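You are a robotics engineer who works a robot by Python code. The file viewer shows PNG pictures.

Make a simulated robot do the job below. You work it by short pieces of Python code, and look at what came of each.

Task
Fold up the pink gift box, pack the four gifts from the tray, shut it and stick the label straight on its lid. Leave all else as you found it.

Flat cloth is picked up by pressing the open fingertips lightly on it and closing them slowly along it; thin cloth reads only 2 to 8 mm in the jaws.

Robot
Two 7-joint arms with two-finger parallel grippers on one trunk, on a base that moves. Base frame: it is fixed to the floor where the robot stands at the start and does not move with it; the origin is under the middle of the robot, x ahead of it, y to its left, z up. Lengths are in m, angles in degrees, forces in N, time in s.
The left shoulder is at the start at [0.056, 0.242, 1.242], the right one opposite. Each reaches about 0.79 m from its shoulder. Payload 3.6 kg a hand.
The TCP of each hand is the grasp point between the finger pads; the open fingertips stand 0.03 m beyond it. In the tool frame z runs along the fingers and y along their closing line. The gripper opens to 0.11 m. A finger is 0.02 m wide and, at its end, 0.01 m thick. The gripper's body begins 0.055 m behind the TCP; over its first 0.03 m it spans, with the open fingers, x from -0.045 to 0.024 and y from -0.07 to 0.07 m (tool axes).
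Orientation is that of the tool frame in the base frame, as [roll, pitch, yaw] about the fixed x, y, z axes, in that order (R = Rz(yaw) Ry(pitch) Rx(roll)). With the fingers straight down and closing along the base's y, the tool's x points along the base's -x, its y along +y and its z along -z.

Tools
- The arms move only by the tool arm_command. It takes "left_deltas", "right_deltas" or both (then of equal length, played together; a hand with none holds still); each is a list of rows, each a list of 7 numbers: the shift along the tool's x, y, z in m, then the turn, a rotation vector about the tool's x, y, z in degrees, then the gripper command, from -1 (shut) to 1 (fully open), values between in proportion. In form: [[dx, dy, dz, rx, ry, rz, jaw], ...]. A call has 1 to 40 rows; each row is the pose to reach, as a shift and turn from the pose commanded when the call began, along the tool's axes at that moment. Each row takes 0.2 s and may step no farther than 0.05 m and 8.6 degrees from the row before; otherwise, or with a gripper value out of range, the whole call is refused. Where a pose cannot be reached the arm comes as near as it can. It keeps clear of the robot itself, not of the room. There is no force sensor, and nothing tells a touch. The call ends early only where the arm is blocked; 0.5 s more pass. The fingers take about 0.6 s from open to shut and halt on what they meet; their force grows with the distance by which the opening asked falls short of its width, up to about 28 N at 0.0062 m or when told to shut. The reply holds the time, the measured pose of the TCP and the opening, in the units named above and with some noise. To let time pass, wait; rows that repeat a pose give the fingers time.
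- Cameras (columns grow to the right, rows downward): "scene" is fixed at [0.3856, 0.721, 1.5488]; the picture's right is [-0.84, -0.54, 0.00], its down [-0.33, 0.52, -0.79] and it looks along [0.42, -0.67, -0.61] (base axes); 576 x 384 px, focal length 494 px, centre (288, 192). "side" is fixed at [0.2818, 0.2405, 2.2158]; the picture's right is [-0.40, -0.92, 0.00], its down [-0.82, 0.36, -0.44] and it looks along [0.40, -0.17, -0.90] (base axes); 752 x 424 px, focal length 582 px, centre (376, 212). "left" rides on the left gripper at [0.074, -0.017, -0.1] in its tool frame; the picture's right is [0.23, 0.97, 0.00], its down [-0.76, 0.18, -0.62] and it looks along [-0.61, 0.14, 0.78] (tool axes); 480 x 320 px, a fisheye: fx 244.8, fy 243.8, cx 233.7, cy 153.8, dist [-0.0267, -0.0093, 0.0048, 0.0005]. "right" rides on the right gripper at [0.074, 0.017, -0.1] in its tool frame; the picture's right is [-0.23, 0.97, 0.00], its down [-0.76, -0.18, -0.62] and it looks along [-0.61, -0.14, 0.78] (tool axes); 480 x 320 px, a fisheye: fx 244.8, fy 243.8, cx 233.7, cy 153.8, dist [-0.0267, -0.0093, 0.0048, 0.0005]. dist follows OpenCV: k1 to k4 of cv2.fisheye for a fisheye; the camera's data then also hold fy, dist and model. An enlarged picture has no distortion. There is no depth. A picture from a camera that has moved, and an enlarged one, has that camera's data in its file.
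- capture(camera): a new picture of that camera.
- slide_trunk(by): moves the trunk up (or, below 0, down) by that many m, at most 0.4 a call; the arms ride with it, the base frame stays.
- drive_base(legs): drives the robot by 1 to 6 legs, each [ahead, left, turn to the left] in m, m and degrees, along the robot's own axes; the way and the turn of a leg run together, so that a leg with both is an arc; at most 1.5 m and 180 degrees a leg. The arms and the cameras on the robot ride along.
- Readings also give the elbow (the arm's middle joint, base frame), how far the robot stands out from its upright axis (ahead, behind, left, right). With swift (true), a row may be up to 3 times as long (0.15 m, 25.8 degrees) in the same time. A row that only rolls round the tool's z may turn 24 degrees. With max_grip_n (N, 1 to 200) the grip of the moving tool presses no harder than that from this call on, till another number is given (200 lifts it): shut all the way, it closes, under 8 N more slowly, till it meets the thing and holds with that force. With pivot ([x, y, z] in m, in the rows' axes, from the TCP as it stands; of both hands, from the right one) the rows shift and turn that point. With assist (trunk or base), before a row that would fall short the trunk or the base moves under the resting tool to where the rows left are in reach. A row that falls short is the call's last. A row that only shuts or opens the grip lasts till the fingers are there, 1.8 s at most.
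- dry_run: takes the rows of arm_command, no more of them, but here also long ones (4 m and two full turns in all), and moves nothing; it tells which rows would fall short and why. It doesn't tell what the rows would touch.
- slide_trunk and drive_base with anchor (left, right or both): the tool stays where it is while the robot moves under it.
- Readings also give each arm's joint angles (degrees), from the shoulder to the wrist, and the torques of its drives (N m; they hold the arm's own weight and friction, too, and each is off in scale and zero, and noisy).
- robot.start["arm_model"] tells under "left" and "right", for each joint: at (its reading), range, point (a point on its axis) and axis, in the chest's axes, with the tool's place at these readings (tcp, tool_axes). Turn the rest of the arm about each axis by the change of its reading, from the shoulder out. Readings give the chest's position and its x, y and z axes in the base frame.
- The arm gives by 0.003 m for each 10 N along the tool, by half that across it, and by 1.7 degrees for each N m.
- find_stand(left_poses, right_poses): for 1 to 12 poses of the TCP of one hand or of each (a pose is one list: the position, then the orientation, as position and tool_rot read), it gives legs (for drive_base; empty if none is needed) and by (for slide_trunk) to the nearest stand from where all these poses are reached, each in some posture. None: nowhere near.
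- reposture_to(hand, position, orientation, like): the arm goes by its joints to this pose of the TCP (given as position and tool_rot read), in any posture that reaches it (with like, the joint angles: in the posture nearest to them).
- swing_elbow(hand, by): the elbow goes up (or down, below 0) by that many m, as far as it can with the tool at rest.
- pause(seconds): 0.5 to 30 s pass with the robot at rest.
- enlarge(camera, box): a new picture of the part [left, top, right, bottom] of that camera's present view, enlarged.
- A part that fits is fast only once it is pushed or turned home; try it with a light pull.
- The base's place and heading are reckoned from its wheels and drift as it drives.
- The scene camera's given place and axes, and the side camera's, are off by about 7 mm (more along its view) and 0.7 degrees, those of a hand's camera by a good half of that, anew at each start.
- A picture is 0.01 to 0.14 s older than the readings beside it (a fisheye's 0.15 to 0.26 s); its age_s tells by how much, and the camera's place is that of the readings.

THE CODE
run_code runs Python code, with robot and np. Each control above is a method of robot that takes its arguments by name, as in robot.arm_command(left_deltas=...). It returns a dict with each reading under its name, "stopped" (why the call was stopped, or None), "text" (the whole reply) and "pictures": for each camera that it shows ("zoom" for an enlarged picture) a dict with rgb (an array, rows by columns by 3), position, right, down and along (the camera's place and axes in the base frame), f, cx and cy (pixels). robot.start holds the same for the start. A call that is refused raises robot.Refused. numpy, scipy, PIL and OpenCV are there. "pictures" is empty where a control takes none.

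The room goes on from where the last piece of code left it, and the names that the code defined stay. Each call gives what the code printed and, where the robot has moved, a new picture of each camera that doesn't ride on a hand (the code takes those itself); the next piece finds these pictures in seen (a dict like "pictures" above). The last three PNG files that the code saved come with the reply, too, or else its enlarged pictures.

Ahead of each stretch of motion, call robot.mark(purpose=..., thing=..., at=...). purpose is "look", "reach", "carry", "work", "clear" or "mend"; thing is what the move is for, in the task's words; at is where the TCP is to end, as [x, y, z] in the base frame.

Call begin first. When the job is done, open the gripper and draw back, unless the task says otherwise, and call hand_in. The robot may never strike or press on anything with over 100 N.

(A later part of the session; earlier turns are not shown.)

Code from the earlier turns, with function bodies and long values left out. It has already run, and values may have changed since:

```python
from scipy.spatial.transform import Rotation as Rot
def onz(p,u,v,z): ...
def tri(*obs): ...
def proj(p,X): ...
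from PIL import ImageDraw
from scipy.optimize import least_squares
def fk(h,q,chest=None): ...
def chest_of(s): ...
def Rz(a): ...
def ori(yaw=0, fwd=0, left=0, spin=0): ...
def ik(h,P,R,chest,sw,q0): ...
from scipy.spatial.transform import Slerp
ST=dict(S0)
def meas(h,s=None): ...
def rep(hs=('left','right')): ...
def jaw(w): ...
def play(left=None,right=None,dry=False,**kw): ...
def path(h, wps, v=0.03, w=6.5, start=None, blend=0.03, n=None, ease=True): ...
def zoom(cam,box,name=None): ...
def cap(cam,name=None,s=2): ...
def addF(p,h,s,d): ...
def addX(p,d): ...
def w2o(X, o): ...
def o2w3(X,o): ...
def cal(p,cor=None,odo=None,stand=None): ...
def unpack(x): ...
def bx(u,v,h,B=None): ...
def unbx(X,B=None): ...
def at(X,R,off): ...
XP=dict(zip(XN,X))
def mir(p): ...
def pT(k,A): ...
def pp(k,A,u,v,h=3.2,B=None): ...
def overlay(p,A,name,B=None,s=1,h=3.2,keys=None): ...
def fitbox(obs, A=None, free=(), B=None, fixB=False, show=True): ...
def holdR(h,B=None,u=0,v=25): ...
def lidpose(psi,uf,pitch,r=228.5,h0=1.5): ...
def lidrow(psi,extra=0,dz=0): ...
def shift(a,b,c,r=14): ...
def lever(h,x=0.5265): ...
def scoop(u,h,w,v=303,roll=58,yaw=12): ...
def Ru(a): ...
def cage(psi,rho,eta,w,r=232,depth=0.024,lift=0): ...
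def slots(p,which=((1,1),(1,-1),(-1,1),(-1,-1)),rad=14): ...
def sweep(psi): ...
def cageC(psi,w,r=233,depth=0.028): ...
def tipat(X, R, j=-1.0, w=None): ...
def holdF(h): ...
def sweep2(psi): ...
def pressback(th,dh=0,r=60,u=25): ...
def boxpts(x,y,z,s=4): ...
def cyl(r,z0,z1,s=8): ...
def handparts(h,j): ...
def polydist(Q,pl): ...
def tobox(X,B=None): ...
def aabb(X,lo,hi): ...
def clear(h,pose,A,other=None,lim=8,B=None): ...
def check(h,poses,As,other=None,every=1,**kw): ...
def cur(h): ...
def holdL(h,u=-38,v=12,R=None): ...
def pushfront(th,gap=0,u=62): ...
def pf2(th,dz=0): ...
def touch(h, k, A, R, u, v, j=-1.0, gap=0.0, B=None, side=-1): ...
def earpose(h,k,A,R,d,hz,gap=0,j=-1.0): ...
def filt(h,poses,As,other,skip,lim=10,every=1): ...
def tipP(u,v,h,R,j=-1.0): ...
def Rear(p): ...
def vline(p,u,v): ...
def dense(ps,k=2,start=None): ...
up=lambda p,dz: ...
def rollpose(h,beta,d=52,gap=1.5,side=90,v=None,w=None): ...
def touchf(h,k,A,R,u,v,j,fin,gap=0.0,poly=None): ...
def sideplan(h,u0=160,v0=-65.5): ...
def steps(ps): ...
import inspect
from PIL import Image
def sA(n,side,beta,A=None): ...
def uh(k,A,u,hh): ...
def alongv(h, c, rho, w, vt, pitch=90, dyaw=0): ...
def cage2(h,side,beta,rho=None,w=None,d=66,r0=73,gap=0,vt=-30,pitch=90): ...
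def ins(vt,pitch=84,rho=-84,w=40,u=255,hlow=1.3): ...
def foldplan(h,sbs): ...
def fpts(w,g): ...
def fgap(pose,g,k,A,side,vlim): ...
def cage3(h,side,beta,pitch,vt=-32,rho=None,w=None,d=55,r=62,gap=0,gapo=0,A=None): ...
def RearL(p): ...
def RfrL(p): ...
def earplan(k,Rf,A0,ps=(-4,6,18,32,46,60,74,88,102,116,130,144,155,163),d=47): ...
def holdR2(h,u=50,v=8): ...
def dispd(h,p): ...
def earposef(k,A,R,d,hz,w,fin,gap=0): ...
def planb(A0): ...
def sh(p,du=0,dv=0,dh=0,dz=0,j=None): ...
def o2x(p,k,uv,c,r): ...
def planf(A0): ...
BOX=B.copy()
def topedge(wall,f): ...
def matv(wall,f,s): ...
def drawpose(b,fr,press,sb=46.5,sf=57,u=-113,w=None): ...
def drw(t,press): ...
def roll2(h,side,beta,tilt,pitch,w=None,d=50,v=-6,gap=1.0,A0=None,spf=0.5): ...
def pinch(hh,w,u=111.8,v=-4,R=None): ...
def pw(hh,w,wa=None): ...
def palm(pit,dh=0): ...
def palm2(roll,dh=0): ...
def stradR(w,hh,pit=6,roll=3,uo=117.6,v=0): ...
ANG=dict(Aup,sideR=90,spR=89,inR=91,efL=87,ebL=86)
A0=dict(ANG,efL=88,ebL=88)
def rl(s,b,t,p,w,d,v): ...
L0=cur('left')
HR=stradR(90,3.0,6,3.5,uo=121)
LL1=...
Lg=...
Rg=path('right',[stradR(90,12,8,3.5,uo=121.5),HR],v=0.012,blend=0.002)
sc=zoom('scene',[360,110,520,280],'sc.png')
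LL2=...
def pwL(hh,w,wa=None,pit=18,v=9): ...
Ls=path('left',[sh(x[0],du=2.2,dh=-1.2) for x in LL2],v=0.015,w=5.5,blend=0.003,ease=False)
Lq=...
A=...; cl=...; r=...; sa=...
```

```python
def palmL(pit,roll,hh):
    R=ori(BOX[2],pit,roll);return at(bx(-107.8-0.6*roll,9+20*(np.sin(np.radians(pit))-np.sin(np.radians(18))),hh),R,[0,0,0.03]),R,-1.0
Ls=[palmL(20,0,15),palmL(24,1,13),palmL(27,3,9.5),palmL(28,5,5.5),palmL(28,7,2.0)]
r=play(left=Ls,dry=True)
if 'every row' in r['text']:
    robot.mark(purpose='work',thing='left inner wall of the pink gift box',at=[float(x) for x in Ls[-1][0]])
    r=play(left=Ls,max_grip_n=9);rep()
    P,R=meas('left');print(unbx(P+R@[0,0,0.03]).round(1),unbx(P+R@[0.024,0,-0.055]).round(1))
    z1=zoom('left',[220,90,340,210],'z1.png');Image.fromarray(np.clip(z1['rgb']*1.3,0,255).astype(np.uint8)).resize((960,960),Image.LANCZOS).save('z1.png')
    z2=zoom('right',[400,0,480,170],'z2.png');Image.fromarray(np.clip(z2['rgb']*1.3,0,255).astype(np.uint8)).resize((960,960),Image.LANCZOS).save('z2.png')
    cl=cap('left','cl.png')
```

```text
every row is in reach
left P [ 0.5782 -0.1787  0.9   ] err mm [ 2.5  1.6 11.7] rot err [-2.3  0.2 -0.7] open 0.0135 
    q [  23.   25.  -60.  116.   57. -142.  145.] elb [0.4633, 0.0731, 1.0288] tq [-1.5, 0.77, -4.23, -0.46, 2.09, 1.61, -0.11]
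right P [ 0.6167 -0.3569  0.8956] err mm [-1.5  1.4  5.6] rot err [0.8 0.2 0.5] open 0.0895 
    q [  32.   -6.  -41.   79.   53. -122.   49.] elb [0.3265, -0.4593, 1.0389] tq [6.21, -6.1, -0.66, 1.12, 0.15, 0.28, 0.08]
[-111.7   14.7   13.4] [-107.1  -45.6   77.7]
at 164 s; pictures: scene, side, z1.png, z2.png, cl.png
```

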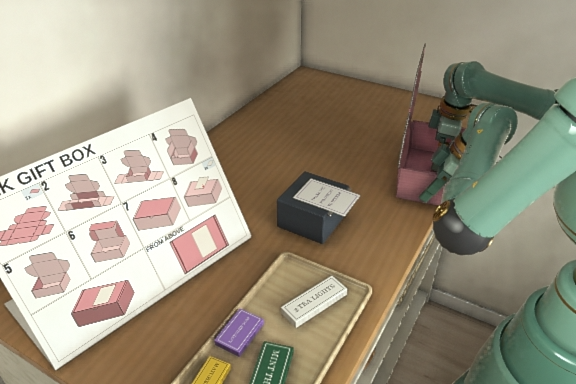

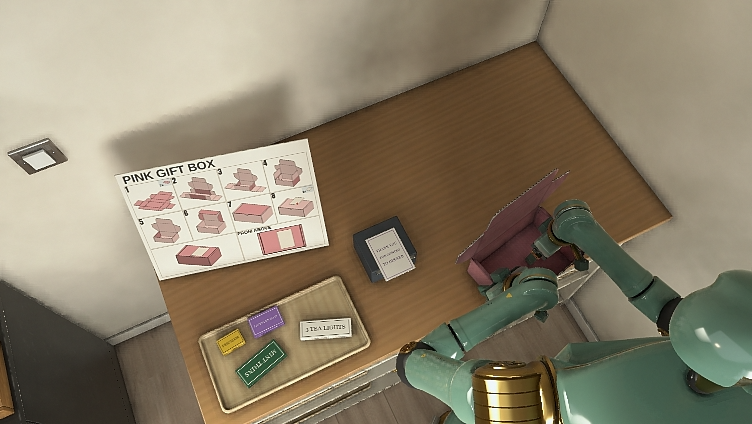

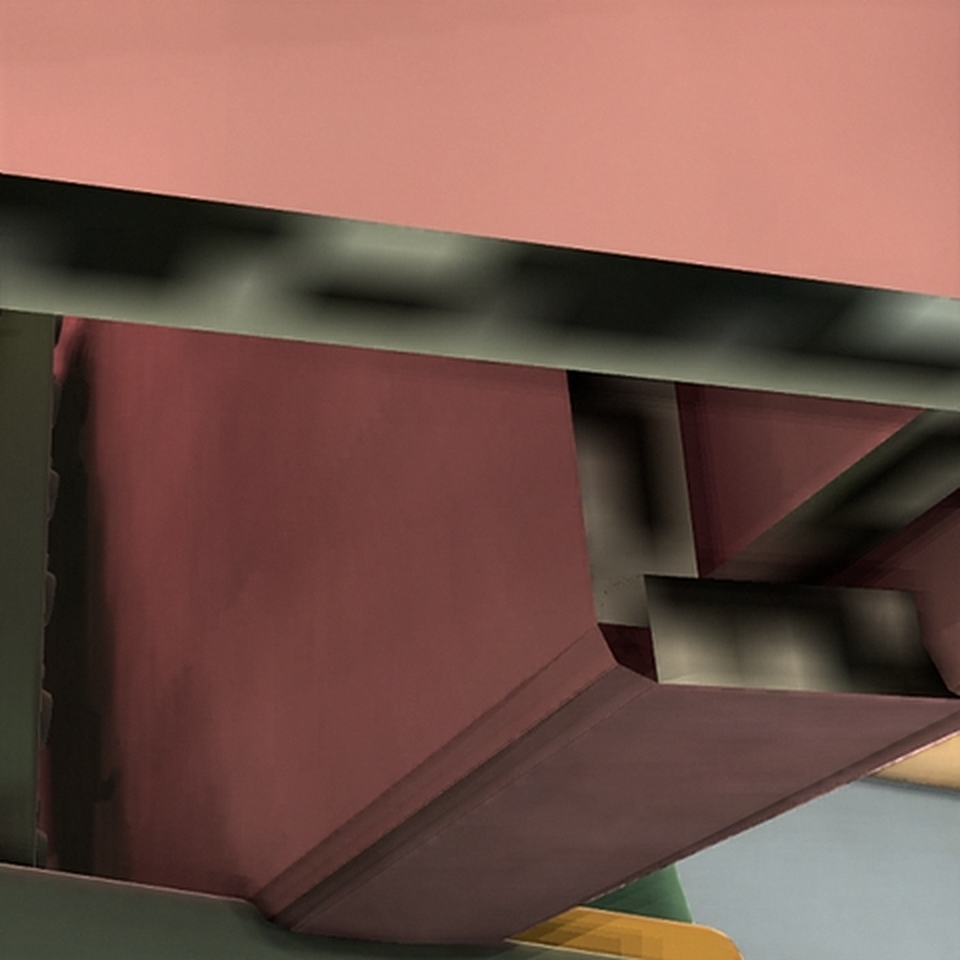

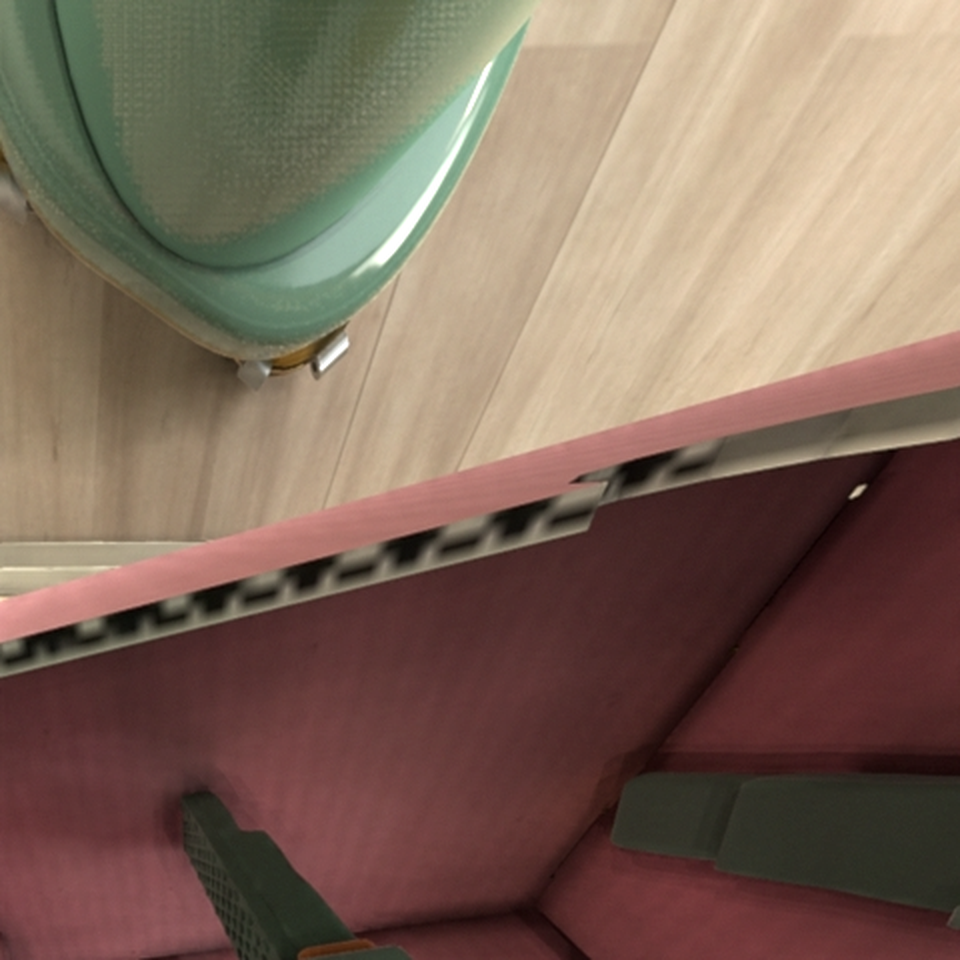

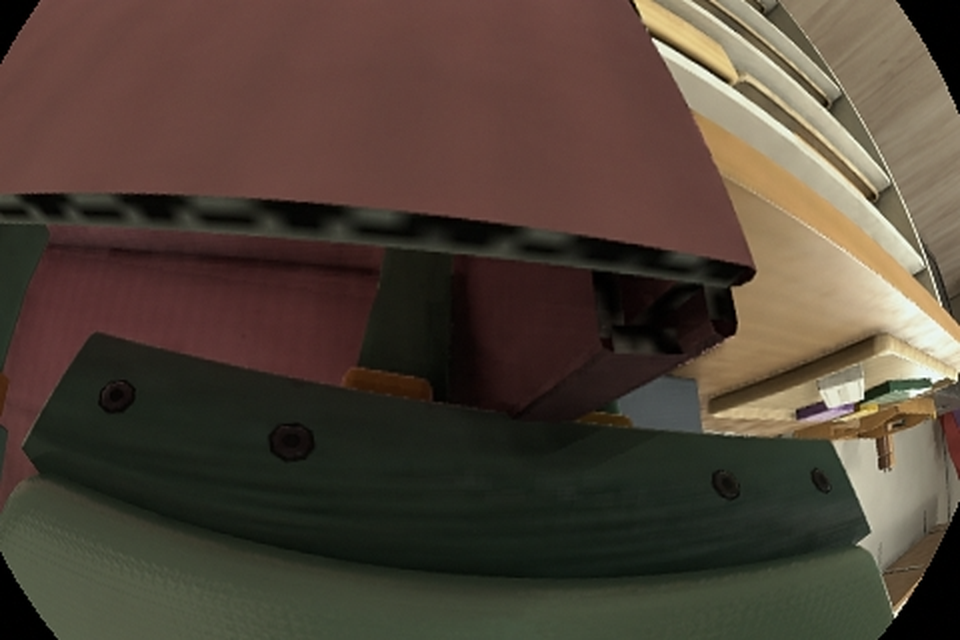

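```python
g1=zoom('side',[190,265,380,415],'g1.png');g2=zoom('scene',[200,255,370,384],'g2.png')
Image.fromarray(g1['rgb']).resize((1504,848),Image.LANCZOS).save('g1.png');Image.fromarray(g2['rgb']).resize((1152,768),Image.LANCZOS).save('g2.png')
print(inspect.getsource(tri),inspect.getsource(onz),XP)
```

```text
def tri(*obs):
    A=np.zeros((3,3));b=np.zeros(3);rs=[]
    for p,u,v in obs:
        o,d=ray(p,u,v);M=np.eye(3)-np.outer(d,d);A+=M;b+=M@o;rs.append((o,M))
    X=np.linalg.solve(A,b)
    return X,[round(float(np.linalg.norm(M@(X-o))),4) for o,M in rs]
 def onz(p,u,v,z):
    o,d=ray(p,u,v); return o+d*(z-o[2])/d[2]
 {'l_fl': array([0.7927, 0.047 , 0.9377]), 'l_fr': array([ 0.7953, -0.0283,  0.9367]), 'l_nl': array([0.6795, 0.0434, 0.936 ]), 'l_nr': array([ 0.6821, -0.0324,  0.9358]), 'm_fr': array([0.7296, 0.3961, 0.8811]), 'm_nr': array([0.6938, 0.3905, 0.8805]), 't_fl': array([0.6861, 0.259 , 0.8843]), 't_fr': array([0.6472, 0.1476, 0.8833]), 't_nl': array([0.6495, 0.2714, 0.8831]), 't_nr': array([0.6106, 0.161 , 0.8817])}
at 164 s; pictures: g1.png, g2.png
```

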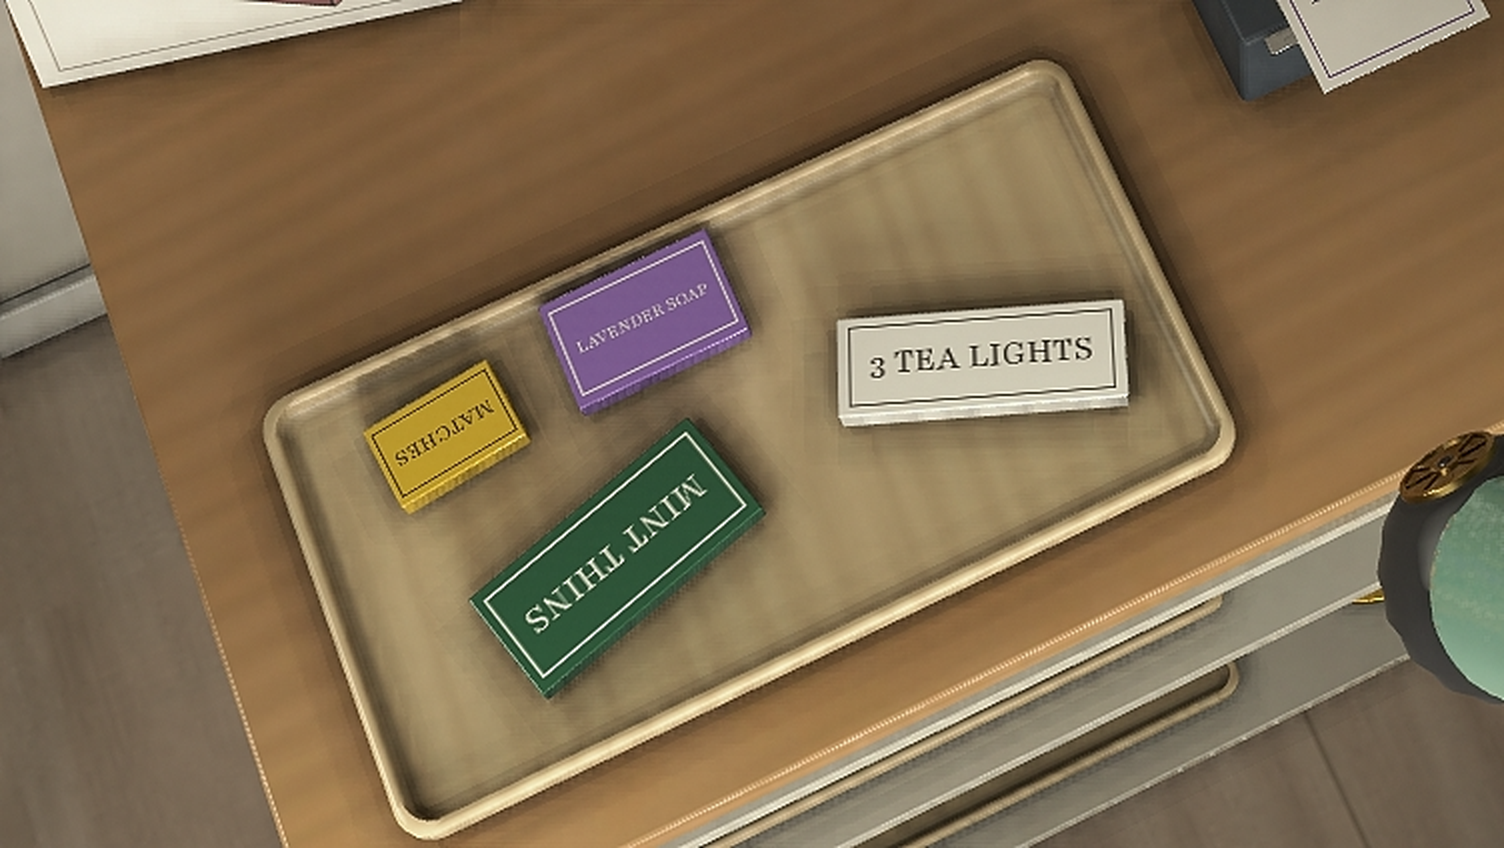

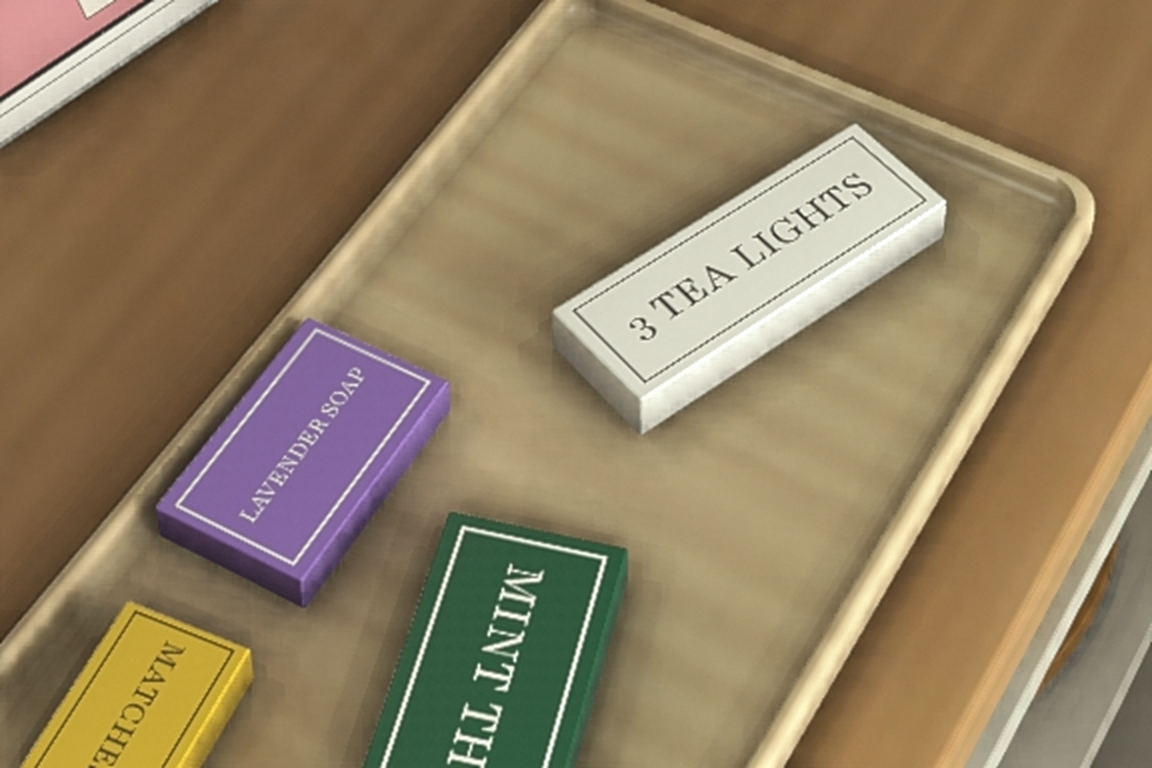

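```python
q1,q2=cal(g1),cal(g2)
SG={'fl':(1,1),'fr':(-1,1),'nr':(-1,-1),'nl':(1,-1)}
GO={'tea':({'fl':(838,320),'fr':(1123,299),'nr':(1128,396),'nl':(840,416)},{'fl':(553,312),'fr':(857,123),'nr':(946,202),'nl':(642,398)},{'nl':(643,433),'nr':(943,237)}),
 'soap':({'fl':(540,307),'fr':(708,230),'nr':(749,326),'nl':(581,404)},{'fl':(156,507),'fr':(306,318),'nr':(450,382),'nl':(302,577)},{'nl':(305,607)}),
 'match':({'fl':(365,431),'fr':(486,361),'nr':(528,431),'nl':(405,503)},{'fr':(130,602),'nr':(251,650)},{'nr':(252,682)}),
 'mint':({'fl':(470,598),'fr':(689,419),'nr':(764,508),'nl':(546,692)},{'fr':(450,513),'nr':(627,549)},{})}
def gcorner(g,k,z=None):
    a,b=SG[k];return np.array([g[0],g[1],g[5] if z is None else z])+Rz(g[2])@np.array([a*g[3]/2,-b*g[4]/2,0])
G={}
for n,(a,b,c) in GO.items():
    def f(x):
        r=[]
        for k,p in a.items(): r+=list(proj(q1,gcorner(x,k))-(np.array(p)/2-.25))
        for k,p in b.items(): r+=list(proj(q2,gcorner(x,k))-(np.array(p)/2-.25))
        for k,p in c.items(): r+=list(proj(q2,gcorner(x,k,x[6]))-(np.array(p)/2-.25))
        return np.r_[r,(x[6]-0.864)*10]
    s=least_squares(f,[0.68,0.3,90,0.08,0.04,0.88,0.864],x_scale=[.01,.01,5,.01,.01,.01,.01]);G[n]=s.x;print(n,s.x.round(4),np.abs(s.fun).max().round(1))
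print(tri((q1,1046/2,62/2),(q2,566/2,-8/2)),tri((q1,1228/2,448/2),(q2,1088/2,195/2)))
for p in((275,410),(700,216),(1040,64),(425,830),(1226,450)): print(onz(q1,p[0]/2,p[1]/2,0.874).round(4))
```

```text
tea [ 0.6486  0.213  70.2555  0.1166  0.0398  0.8838  0.8686] 0.9
soap [ 0.7216  0.334  92.8044  0.0735  0.0466  0.8809  0.8686] 1.2
match [ 0.7089  0.4233 98.5402  0.0547  0.0353  0.881   0.8667] 1.0
mint [  0.6349   0.3754 108.1538   0.1084   0.0489   0.8806   0.864 ] 1.2
(array([0.7597, 0.14  , 0.8717]), [0.0001, 0.0001]) (array([0.5759, 0.1353, 0.8778]), [0.0012, 0.0012])
[0.7477 0.4857 0.874 ]
[0.7547 0.2989 0.874 ]
[0.7592 0.1429 0.874 ]
[0.5656 0.4791 0.874 ]
[0.5751 0.136  0.874 ]
at 164 s; pictures: none, as the robot has not moved
```

```python
ANG.update(sideL=90,spL=89,inL=91,efL=90,ebL=90,efR=90,ebR=90,back=85.5,front=85,lid=3.3,flap=0,wL=0,wR=0)
BT=np.array([0.672,-0.235,-15.0]);BOX0=BOX.copy();BOX=BT.copy()
def panelpose(k,A,X,z,y,j):
    # TCP at panel point X (mm, flat coordinates), tool z and y given in the panel's flat axes
    Rk,t=pT(k,A);M=Rz(BOX[2])@np.array([[0,1,0],[-1,0,0],[0,0,1.]])@Rk
    z=M@np.array(z,float);y=M@np.array(y,float);return pp(k,A,*X),np.c_[np.cross(y,z),y,z],j
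def flappose(A,flip,j=-1.0,back=0,d=36,uT=97.5): return panelpose('flap',A,(uT+back,288+d,1.6),(-1,0,0),(0,0,flip),j)
def wingpose(h,A,flip,el=50,j=-1.0,back=0,dep=36,al=92):
    s=1 if h=='right' else -1;z=np.array([-s*np.cos(np.radians(el)),-np.sin(np.radians(el)),0])
    X=np.array([s*(102.4+dep),149+al,1.6])-z*(30+back)
    return panelpose('wR' if s==1 else 'wL',A,X,z,(0,0,flip),j)
ch=chest_of(ST);qr=np.array(ST['right_joint angles']);ql=np.array(ST['left_joint angles'])
def show(h,ps,q,sw):
    q=q.copy()
    for p in ps:
        q,e=ik(h,p[0],p[1],ch,sw,q);pts=fk(h,q,ch)[2];print('  ',q.round(),round(e,1),pts[3].round(2),pts[5].round(3),'cam dz',round(p[1][2,0],2))
for flip in(1,-1):
    print('flap',flip);show('right',[flappose(dict(ANG,flap=a),flip) for a in(0,35,70,105)],qr,25)
WS=[dict(ANG,flap=52,wL=w,wR=w,lid=l) for w,l in((0,3),(45,1),(95,1),(95,25),(95,52))]
for h,q in(('right',qr),('left',ql)):
    for flip in(1,-1):
        print(h,'wing',flip);ps=[wingpose(h,A,flip) for A in WS];show(h,ps,q,30)
        filt(h,ps,WS,None,('wL','wR'),lim=14)
BOX=BOX0.copy()
```

```text
flap 1
   [ 51.   3. -30.  53. 137. -87. -57.] 0.0 [ 0.39 -0.53  1.11] [ 0.676 -0.534  1.114] cam dz -1.0
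   [ 47.   5. -30.  62. 135. -85. -90.] 0.0 [ 0.37 -0.54  1.09] [ 0.656 -0.528  1.107] cam dz -0.83
   [  43.    6.  -30.   64.  135.  -84. -127.] 0.0 [ 0.35 -0.54  1.08] [ 0.643 -0.525  1.091] cam dz -0.36
   [  43.    5.  -31.   61.  136.  -85. -165.] 0.0 [ 0.35 -0.53  1.08] [ 0.642 -0.525  1.069] cam dz 0.24
flap -1
   [ 51.   3. -30.  53. 137. -87. 123.] 0.0 [ 0.39 -0.53  1.11] [ 0.676 -0.534  1.114] cam dz 1.0
   [ 47.   5. -30.  62. 135. -85.  90.] 0.0 [ 0.37 -0.54  1.09] [ 0.656 -0.528  1.107] cam dz 0.83
   [ 43.   6. -30.  64. 135. -84.  53.] 0.0 [ 0.35 -0.54  1.08] [ 0.643 -0.525  1.091] cam dz 0.36
   [ 43.   5. -31.  61. 136. -85.  15.] 0.0 [ 0.35 -0.53  1.08] [ 0.642 -0.525  1.069] cam dz -0.24
right wing 1
   [  57.    5.  -33.   62.  104. -110.  -25.] 0.0 [ 0.4  -0.55  1.14] [ 0.681 -0.527  1.199] cam dz -0.64
   [  43.    9.  -38.   98.   70. -101.   30.] 0.0 [ 0.34 -0.55  1.08] [ 0.583 -0.447  1.206] cam dz -0.61
   [  45.   -5.  -53.   94.   46. -127.   98.] 0.0 [ 0.38 -0.47  1.08] [ 0.57  -0.298  1.209] cam dz -0.6
   [  32.    3.  -66.  106.    6. -106.   98.] 0.0 [ 0.31 -0.49  1.03] [ 0.477 -0.273  1.121] cam dz -0.87
   [ 23.   7. -77.  92. -40. -89. 119.] 0.0 [ 0.26 -0.49  1.01] [ 0.424 -0.258  0.984] cam dz -1.0
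r 2 {'body/flap': 1.6}
r 3 {'body/flap': 1.6}
r 4 {'body/flap': 1.6}
right wing -1
   [  57.    5.  -33.   62.  104. -110.  155.] 0.0 [ 0.4  -0.55  1.14] [ 0.681 -0.527  1.199] cam dz 0.64
   [ 119.    6. -147.   95.  142.   -3.  172.] 11.8 [ 0.42 -0.56  1.42] [ 0.593 -0.458  1.207] cam dz 0.61
   [ 113.   -1. -147.  111.  164.   62.  149.] 103.3 [ 0.44 -0.53  1.38] [ 0.501 -0.39   1.136] cam dz 0.6
   [ 32.   3. -66. 106. 119. 106.  30.] 0.0 [ 0.31 -0.49  1.03] [ 0.477 -0.273  1.121] cam dz 0.87
   [ 23.   7. -77.  92.  88.  89.  67.] 0.0 [ 0.26 -0.49  1.01] [ 0.424 -0.259  0.984] cam dz 1.0
r 2 {'body/flap': 13.0}
r 3 {'body/flap': 13.0}
r 4 {'body/flap': 13.0}
left wing 1
   [  44.   31.   -9.   73.  122. -133.  157.] 0.0 [0.56 0.09 1.12] [0.826 0.013 1.199] cam dz 0.64
   [ 122.   58. -147.  107.  116.  -20.  172.] 8.5 [0.57 0.19 1.37] [ 0.71  -0.     1.205] cam dz 0.61
   [ 26.  23. -22. 123. 143. 129.  -9.] 0.0 [0.48 0.07 1.04] [ 0.615 -0.13   1.21 ] cam dz 0.6
   [  2.  27. -26. 133. 137.  87.  22.] 0.0 [0.38 0.13 1.02] [ 0.522 -0.105  1.121] cam dz 0.87
   [-12.  29. -33. 117.  91.  56.  80.] 0.0 [0.32 0.15 1.02] [ 0.469 -0.091  0.984] cam dz 1.0
l 2 {'body/flap': 13.0}
l 3 {'body/flap': 13.0}
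l 4 {'body/flap': 13.0}
left wing -1
   [  44.   31.   -9.   73.  122. -133.  -23.] 0.0 [0.56 0.09 1.12] [0.826 0.013 1.199] cam dz -0.64
   [  23.   30.   -1.  110.   90. -112.   17.] 0.0 [0.48 0.12 1.06] [ 0.701 -0.007  1.206] cam dz -0.61
   [  26.   23.  -22.  123.   57. -130.   84.] 0.0 [0.48 0.07 1.04] [ 0.615 -0.13   1.209] cam dz -0.6
   [  2.  27. -25. 133.   7. -87.  73.] 0.0 [0.38 0.13 1.02] [ 0.522 -0.105  1.121] cam dz -0.87
   [-12.  29. -33. 117. -60. -56. 109.] 0.0 [0.32 0.15 1.02] [ 0.469 -0.09   0.984] cam dz -1.0
l 2 {'body/flap': 1.6}
l 3 {'body/flap': 1.6}
l 4 {'body/flap': 1.6}
at 164 s; pictures: none, as the robot has not moved
```

```python
BT=np.array([0.685,-0.24,-14.0]);BOX=BOX0.copy()
R0=cur('right');hold=palmL(27,0,13.3)
rel=(Rz(-BOX[2])@(hold[0]-np.r_[BOX[:2],0]),Rz(-BOX[2])@hold[1])
def withbox(B): return np.r_[B[:2],0]+Rz(B[2])@rel[0],Rz(B[2])@rel[1],-1.0
ts=(1-np.cos(np.linspace(0,np.pi,10)[1:]))/2;Bs=[BOX0+(BT-BOX0)*t for t in ts]
Lun=[palmL(28,5,7),palmL(27.5,2.5,11),hold]
Rup=[sh(R0,du=2,dh=12),sh(R0,du=3,dh=50),sh(R0,du=10,dh=92,dv=-5)]
BOX=BT.copy();park=flappose(ANG,-1,jaw(0.036),back=70);BOX=BOX0.copy()
Rmid=(np.array([0.57,-0.45,1.06]),Slerp([0,1],Rot.from_matrix([R0[1],park[1]]))(0.35).as_matrix(),0.1)
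Rg=path('right',Rup+[Rmid,(park[0]+[-0.05,-0.005,0],Slerp([0,1],Rot.from_matrix([R0[1],park[1]]))(0.85).as_matrix(),-0.2),park],v=0.035,w=8,blend=0.01)
print(len(Rg),np.degrees(Rot.from_matrix(park[1]@R0[1].T).magnitude()))
Ls=Lun+[hold]*2+[withbox(B) for B in Bs];Ball=[BOX0]*5+Bs
for i,p in enumerate(Rg):
    c=clear('right',p,ANG,Ls[min(i,len(Ls)-1)],lim=15,B=Ball[min(i,len(Ball)-1)])
    if c and i>1: print(i,c)
r=play(left=Ls,right=Rg,dry=True)
q=qr.copy()
for p in Rg[::3]+Rg[-1:]:
    q,e=ik('right',p[0],p[1],ch,20,q);pts=fk('right',q,ch)[2];print(q.round(),round(e,1),pts[3].round(2),pts[5].round(3))
```

```text
23 142.74876940715603
every row is in reach
[  34.   -4.  -43.   80.   58. -124.   54.] 0.0 [ 0.33 -0.47  1.05] [ 0.597 -0.354  1.097]
[  39.   -3.  -38.   90.   87. -155.   80.] 0.0 [ 0.35 -0.48  1.06] [ 0.599 -0.381  1.18 ]
[  47.    8.  -37.   89.  127. -164.  110.] 0.0 [ 0.36 -0.55  1.09] [ 0.612 -0.462  1.209]
[  49.   16.  -33.   86.  149. -164.  126.] 0.0 [ 0.35 -0.59  1.11] [ 0.615 -0.543  1.22 ]
[  51.    9.  -23.   71.  154. -164.  136.] 0.0 [ 0.37 -0.57  1.11] [ 0.649 -0.579  1.202]
[  54.    7.  -20.   59.  146. -145.  130.] 0.0 [ 0.38 -0.56  1.13] [ 0.667 -0.604  1.176]
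[  54.    7.  -19.   53.  143. -124.  129.] 0.0 [ 0.38 -0.56  1.12] [ 0.668 -0.614  1.15 ]
[  55.    5.  -20.   44.  141. -106.  126.] 0.0 [ 0.39 -0.55  1.13] [ 0.677 -0.608  1.117]
[  55.    5.  -21.   43.  141. -103.  126.] 0.0 [ 0.39 -0.55  1.13] [ 0.678 -0.607  1.114]
at 164 s; pictures: scene, side
```

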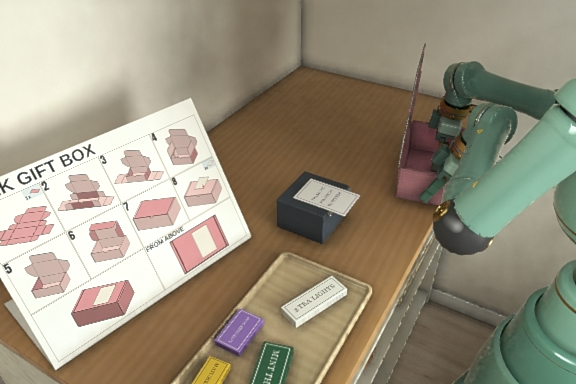

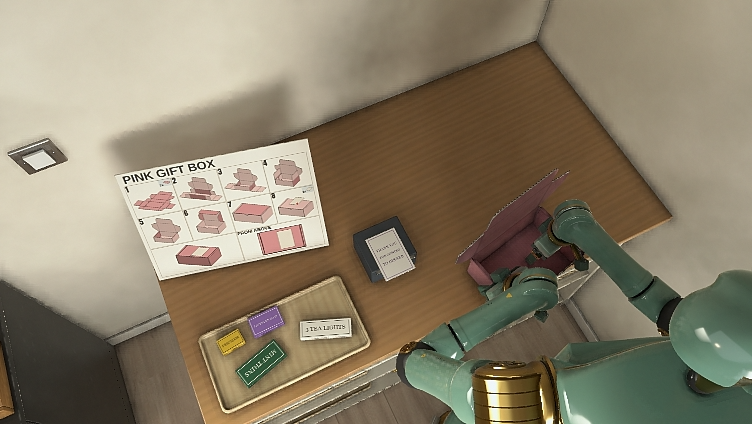

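```python
def tp(u,v,h,R,j,B): return at(bx(u,v,h,B),R,[0,0,0.03]),R,j
w1=tp(128,-22,128,ori(-2,12,28),0.1,BT);w2=tp(140,5,185,ori(-14,4,66,-15),-0.2,BT);w3=tp(140,55,238,ori(-14,0,88,-55),-0.3,BT)
print(np.degrees(Rot.from_matrix(park[1]@ori(-14,0,90,-90).T).magnitude()))
Rg=path('right',Rup+[w1,w2,w3,park],v=0.035,w=8.2,blend=0.02)
print(len(Rg))
for i,p in enumerate(Rg):
    c=clear('right',p,ANG,Ls[min(i,len(Ls)-1)],lim=15,B=Ball[min(i,len(Ball)-1)])
    if c and i>1: print(i,c)
q=qr.copy()
for p in Rg[::2]+Rg[-1:]:
    q,e=ik('right',p[0],p[1],ch,15,q);pts=fk('right',q,ch)[2];print(q.round(),round(e,1),pts[3].round(2),pts[5].round(3))
r=play(left=Ls,right=Rg,dry=True)
```

```text
1.2000000000000215
25
[  32.   -6.  -40.   80.   54. -126.   51.] 0.0 [ 0.33 -0.45  1.04] [ 0.597 -0.354  1.097]
[  36.   -6.  -37.   89.   70. -146.   66.] 0.0 [ 0.34 -0.46  1.05] [ 0.594 -0.363  1.162]
[  36.   -3.  -33.   92.   80. -142.   71.] 0.0 [ 0.34 -0.48  1.05] [ 0.593 -0.402  1.18 ]
[  35.    0.  -28.   95.   84. -131.   71.] 0.0 [ 0.33 -0.5   1.05] [ 0.587 -0.443  1.18 ]
[  35.    3.  -24.   93.   92. -123.   71.] 0.0 [ 0.33 -0.51  1.05] [ 0.589 -0.486  1.174]
[  36.    5.  -19.   89.  100. -115.   72.] 0.0 [ 0.32 -0.53  1.05] [ 0.593 -0.527  1.161]
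[  35.    7.  -16.   85.  109. -108.   72.] 0.0 [ 0.32 -0.54  1.05] [ 0.593 -0.559  1.141]
[  38.    7.  -15.   77.  117. -106.   78.] 0.0 [ 0.33 -0.54  1.06] [ 0.61  -0.579  1.129]
[  42.    6.  -15.   67.  125. -106.   86.] 0.0 [ 0.35 -0.54  1.08] [ 0.632 -0.592  1.12 ]
[  46.    5.  -15.   58.  133. -105.   94.] 0.0 [ 0.36 -0.54  1.09] [ 0.648 -0.601  1.109]
[  49.    4.  -15.   52.  136. -105.  106.] 0.0 [ 0.38 -0.54  1.11] [ 0.66  -0.604  1.108]
[  53.    3.  -16.   46.  137. -106.  120.] 0.0 [ 0.39 -0.54  1.12] [ 0.672 -0.606  1.112]
[  55.    3.  -16.   43.  138. -106.  127.] 0.0 [ 0.4  -0.54  1.13] [ 0.678 -0.607  1.114]
[  55.    3.  -16.   43.  138. -106.  127.] 0.0 [ 0.4  -0.54  1.13] [ 0.678 -0.607  1.114]
every row is in reach
at 164 s; pictures: scene, side
```

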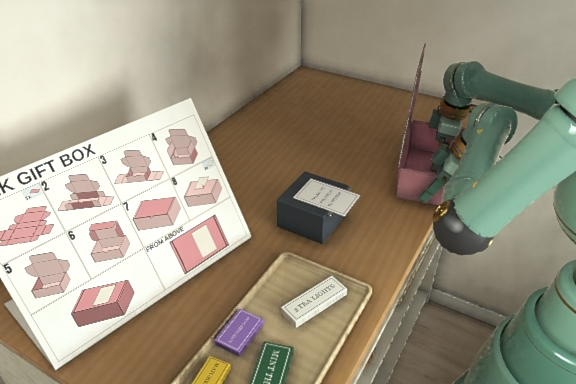

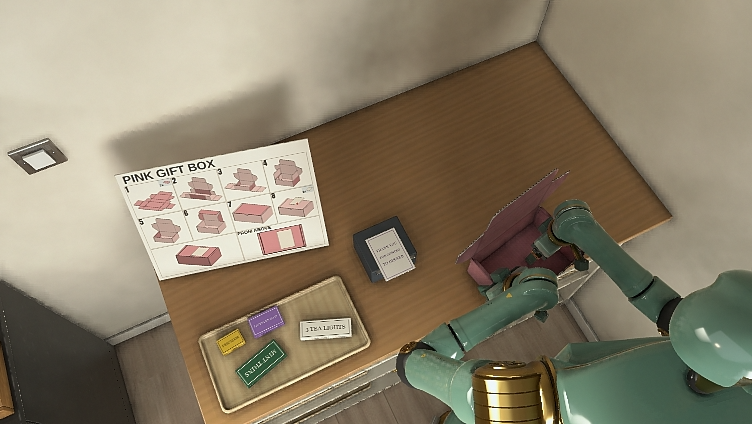

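```python
pe=Ls[-1];Ls2=Ls+[pe,(pe[0]+[0,0,0.003],pe[1],jaw(0.024)),(pe[0]+[0,0,0.006],pe[1],jaw(0.034))]
robot.mark(purpose='carry',thing='pink gift box',at=[float(x) for x in pe[0]])
r=play(left=Ls2,right=Rg,max_grip_n=18);BOX=BT.copy();rep()
sa=zoom('side',[410,135,650,365],'sa.png');sc=zoom('scene',[340,40,500,220],'sc.png');cl=cap('left','cl.png');cr=cap('right','cr.png')
overlay(sa,ANG,'sa.png',s=2);overlay(cr,ANG,'cr.png',s=2);overlay(cl,ANG,'cl.png',s=2)
```

```text
left P [ 0.7101 -0.134   0.9083] err mm [0.7 1.  2.3] rot err [ 0.1 -0.   0.2] open 0.0337 
    q [ 40.  47. -65. 109.  53. -87.  91.] elb [0.5325, 0.1559, 1.1204] tq [12.08, 4.76, 4.6, 3.82, -0.32, -0.25, 0.03]
right P [ 0.7224 -0.4204  1.1134] err mm [-1.2  1.8 -0.1] rot err [ 0.  -0.   0.4] open 0.0362 
    q [  53.   -2.   -3.   45.  129. -113.  133.] elb [0.3996, -0.5195, 1.1208] tq [21.34, -0.32, 0.17, 4.46, 0.59, 0.41, 0.04]
at 171 s; pictures: scene, side, sa.png, cr.png, cl.png
```

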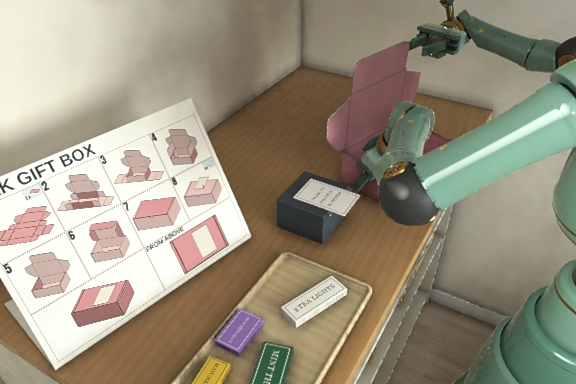

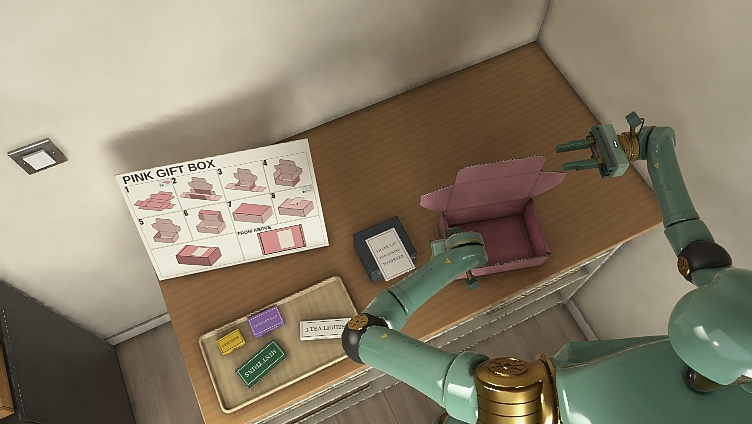

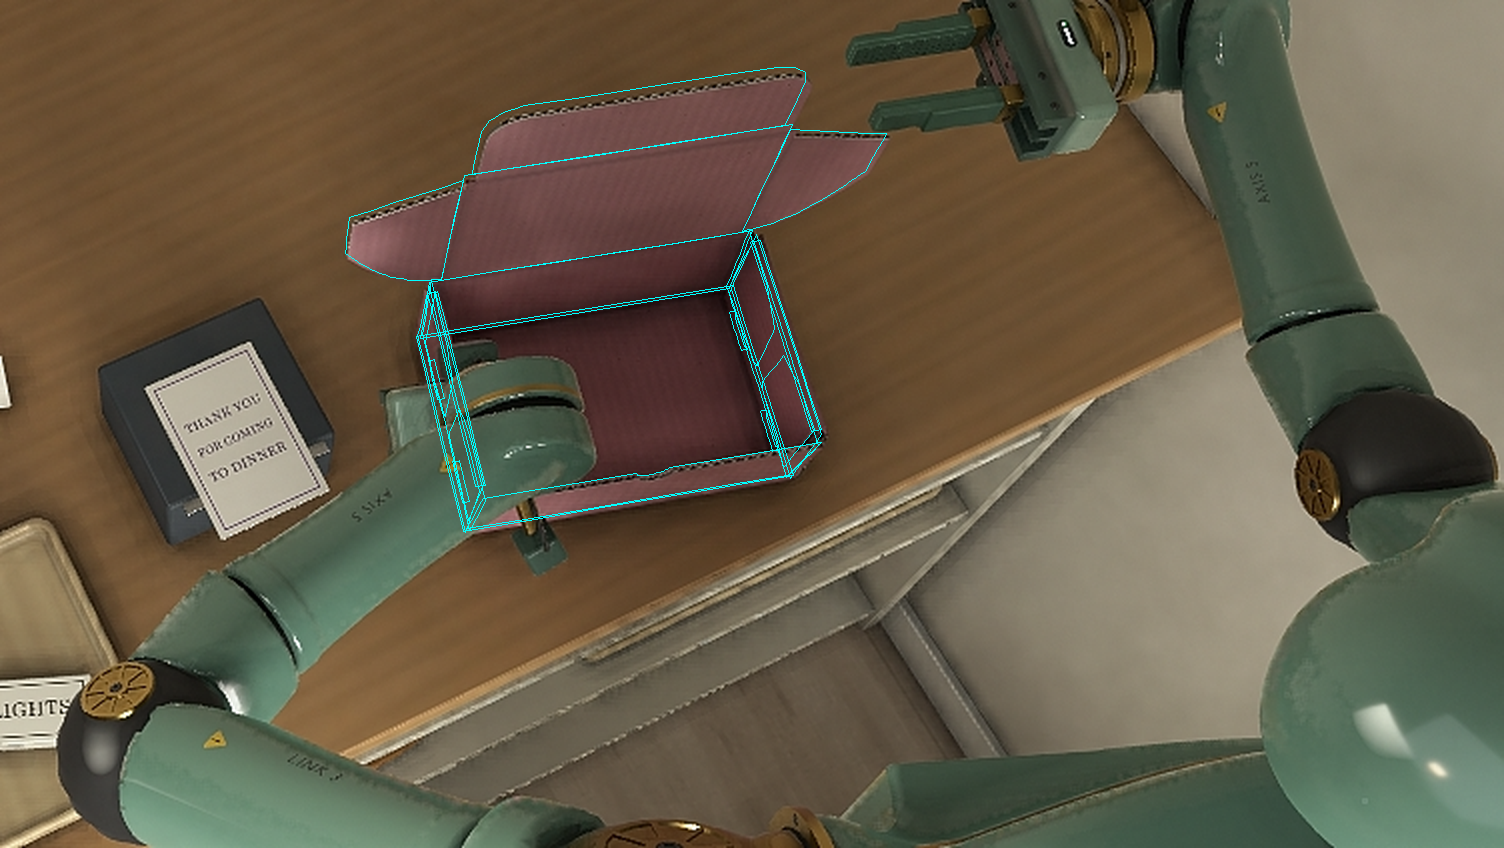

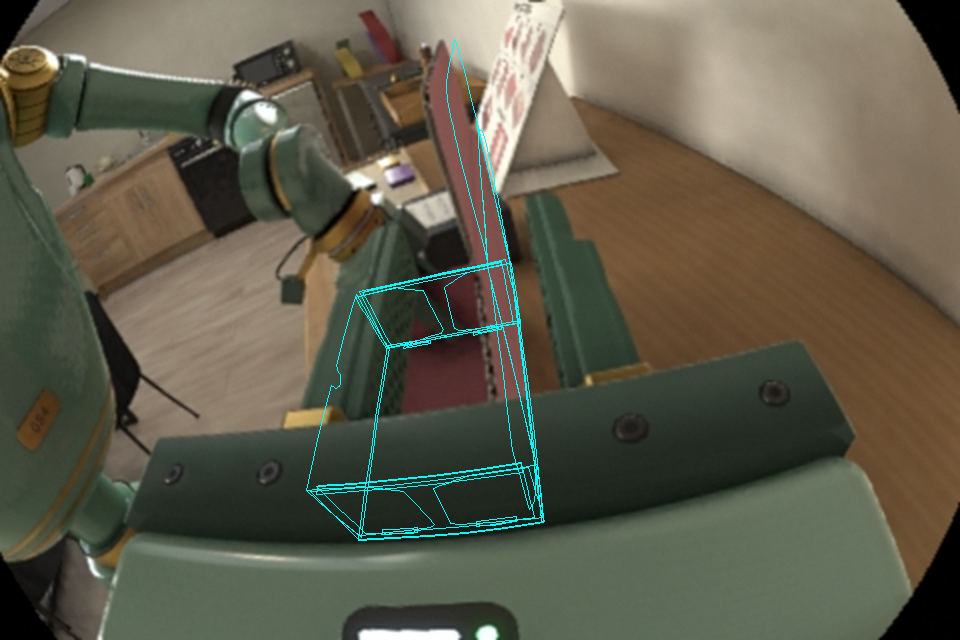

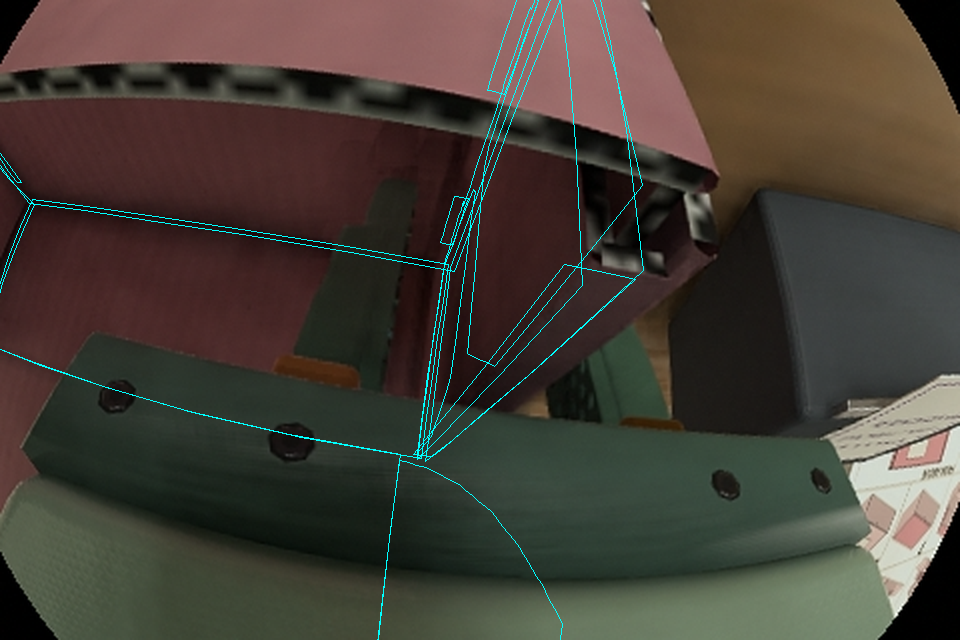

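```python
ZF=0.8675
HD={'soap':2.8,'match':8.5,'mint':108.15,'tea':70.25}
WG={'soap':0.0735,'match':0.0547,'mint':0.0489,'tea':0.0398}
PL={'soap':(-61,-17,-90),'match':(-56,45,0),'mint':(58,2,0),'tea':(-2,2,0)}
LEAN={'soap':9,'match':13,'mint':10,'tea':10}
def pickpose(n,dz=0,w=None,lean=None):
    g=G[n];ln=LEAN[n] if lean is None else lean;R=ori(HD[n],ln);c=ZF+0.002+0.01*np.sin(np.radians(ln))
    return at([g[0],g[1],c+dz],R,[0,0,0.03]),R,(-1.0 if w is None else jaw(w))
def placepose(n,dz=0,w=None):
    u,v,a=PL[n];ln=LEAN[n];R=ori(BOX[2]+a,ln);hh=3.2+2+10*np.sin(np.radians(ln))
    return at(bx(u,v,hh+dz*1000),R,[0,0,0.03]),R,(-1.0 if w is None else jaw(w))
ch=chest_of(ST);ql=np.array(ST['left_joint angles'])
for n in HD:
    print(n,clear('left',placepose(n,0,WG[n]+0.005),ANG,cur('right'),lim=10));show('left',[pickpose(n),pickpose(n,0.07),placepose(n,0.09),placepose(n)],ql,35)
L0=cur('left');pre=pickpose('soap',0.045,0.088)
Lg=path('left',[sh(L0,dh=50),sh(L0,dh=100,dv=-12,du=-5),(np.array([0.69,0.02,1.03]),ori(-8,18),0.2),(np.array([0.705,0.28,0.985]),pre[1],pre[2]),pre],v=0.045,w=7,blend=0.025)
check('left',Lg,ANG,cur('right'),lim=6);print(len(Lg))
r=play(left=Lg+[pickpose('soap'),pickpose('match',0.05),pickpose('match'),pickpose('mint',0.05),pickpose('mint')],dry=True)
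```

```text
soap {'f+/base': 2.0, 'f+/table': 5.2, 'f-/base': 2.0, 'f-/front': 3.1, 'f-/table': 5.2, 'body/front': 8.5, 'body/spL': 9.9, 'body/inL': 9.6}
   [   5.   42.   36.   67.   68. -106.   14.] 0.0 [0.42 0.21 1.08] [0.687 0.332 1.088] cam dz -0.16
   [   4.   46.   39.   76.   79. -121.   26.] 0.0 [0.42 0.23 1.1 ] [0.687 0.332 1.158] cam dz -0.16
   [  34.   24.  -27.  102.  102. -144.   10.] 0.0 [0.52 0.06 1.06] [ 0.692 -0.143  1.174] cam dz -0.16
   [  28.   23.  -29.   93.   80. -121.  -13.] 0.0 [0.49 0.06 1.04] [ 0.692 -0.143  1.084] cam dz -0.16
match {'f+/base': 2.0, 'f+/ebL': 8.4, 'f+/sideL': 9.5, 'f+/spL': 4.4, 'f+/inL': 2.8, 'f+/table': 5.2, 'f-/base': 2.0, 'f-/table': 5.2, 'body/lid': 7.0, 'body/sideL': 4.8, 'body/spL': 3.1, 'body/inL': 4.7}
   [  7.  50.  42.  49.  66. -93.  -0.] 0.0 [0.44 0.24 1.12] [0.66  0.416 1.086] cam dz -0.22
   [   3.   52.   46.   60.   74. -108.   11.] 0.0 [0.43 0.25 1.13] [0.66  0.416 1.156] cam dz -0.22
   [  39.   20.  -33.   97.   77. -133.   89.] 0.0 [0.53 0.03 1.07] [ 0.694 -0.184  1.172] cam dz -0.22
   [  33.   19.  -35.   87.   59. -111.   73.] 0.0 [0.51 0.03 1.05] [ 0.694 -0.184  1.082] cam dz -0.22
mint {'f+/base': 2.0, 'f+/table': 5.2, 'f-/base': 2.0, 'f-/ebR': 9.6, 'f-/efR': 9.5, 'f-/spR': 5.4, 'f-/inR': 3.8, 'f-/table': 5.2, 'body/efR': 9.3, 'body/sideR': 6.4, 'body/spR': 4.7, 'body/inR': 6.3}
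   [ 107.   93. -147.   76.  106.  -60.  130.] 0.2 [0.43 0.3  1.28] [0.647 0.339 1.088] cam dz -0.17
   [ 170.  133. -136.   84.   83. -133.  140.] 0.0 [0.38 0.25 1.1 ] [0.647 0.339 1.158] cam dz -0.17
   [ 159.  147. -147.  144.  107. -100.   52.] 321.3 [0.3  0.21 1.06] [0.526 0.099 1.21 ] cam dz -0.17
   [ 150.  147. -147.  144.  101.  -93.   44.] 354.3 [0.27 0.22 1.08] [0.51  0.105 1.184] cam dz -0.17
tea {'f+/base': 2.0, 'f+/table': 5.2, 'f-/base': 2.0, 'f-/table': 5.2}
   [  -7.   28.   30.  104.   67. -129.  115.] 0.0 [0.35 0.17 1.03] [0.636 0.177 1.088] cam dz -0.17
   [  -5.   33.   33.  112.   90. -153.  135.] 0.0 [0.37 0.19 1.05] [0.636 0.177 1.158] cam dz -0.17
   [  39.   16.  -39.  101.   85. -142.  105.] 0.0 [0.53 0.01 1.07] [ 0.65  -0.229  1.174] cam dz -0.17
   [  33.   16.  -42.   91.   64. -118.   86.] 0.0 [0.5  0.02 1.05] [ 0.65  -0.229  1.084] cam dz -0.17
15
every row is in reach
at 171 s; pictures: scene, side
```

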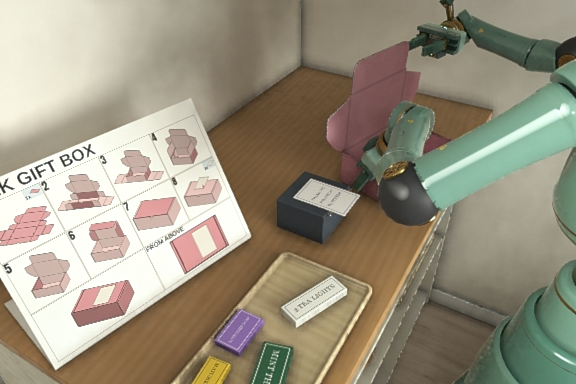

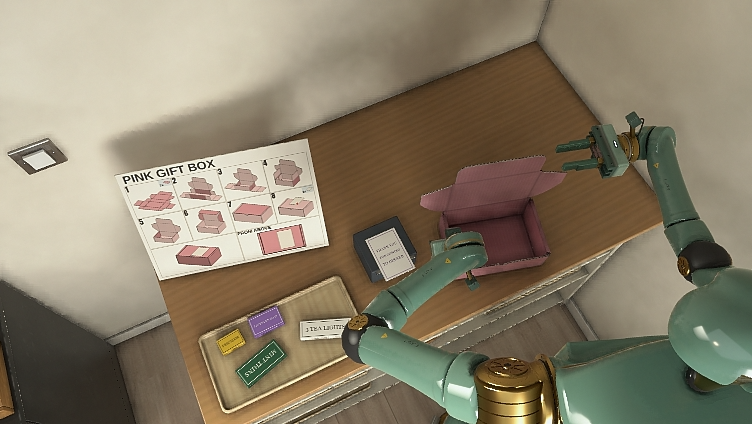

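```python
robot.mark(purpose='reach',thing='lavender soap',at=[float(x) for x in pickpose('soap')[0]])
r=play(left=Lg,max_grip_n=200);rep(('left',))
def drawg(p,name,s=2,keys=None):
    q=cal(p);I=Image.fromarray(p['rgb']).resize((p['rgb'].shape[1]*s,p['rgb'].shape[0]*s),Image.LANCZOS);d=ImageDraw.Draw(I)
    for n in keys or G:
        for z in(None,ZF):
            X=np.array([gcorner(G[n],k,z) for k in('fl','fr','nr','nl','fl')]);X=np.concatenate([np.linspace(X[i],X[i+1],6) for i in range(4)])
            if ((X-q['position'])@q['along']).min()>0.01: d.line([tuple((a+0.5)*s-0.5) for a in proj(q,X)],fill=(0,255,255) if z is None else(255,80,0),width=1)
    I.save(name)
cl=cap('left','cl.png');drawg(cl,'cl.png',3)
sa=zoom('side',[410,145,590,300],'sa.png');sc=zoom('scene',[320,35,480,220],'sc.png')
overlay(sa,ANG,'sa.png',s=2);Image.fromarray(sc['rgb']).resize((1152,768),Image.LANCZOS).save('sc.png')
```

```text
left P [0.7179 0.3364 0.9482] err mm [1.  2.7 2.5] rot err [-0.2 -0.   0.1] open 0.0879 
    q [ 31.  92. -63.  73. 118. -55.  15.] elb [0.4472, 0.2971, 1.2916] tq [7.03, 15.43, 4.99, -1.54, -0.04, -0.13, 0.06]
at 175 s; pictures: scene, side, cl.png, sa.png, sc.png
```

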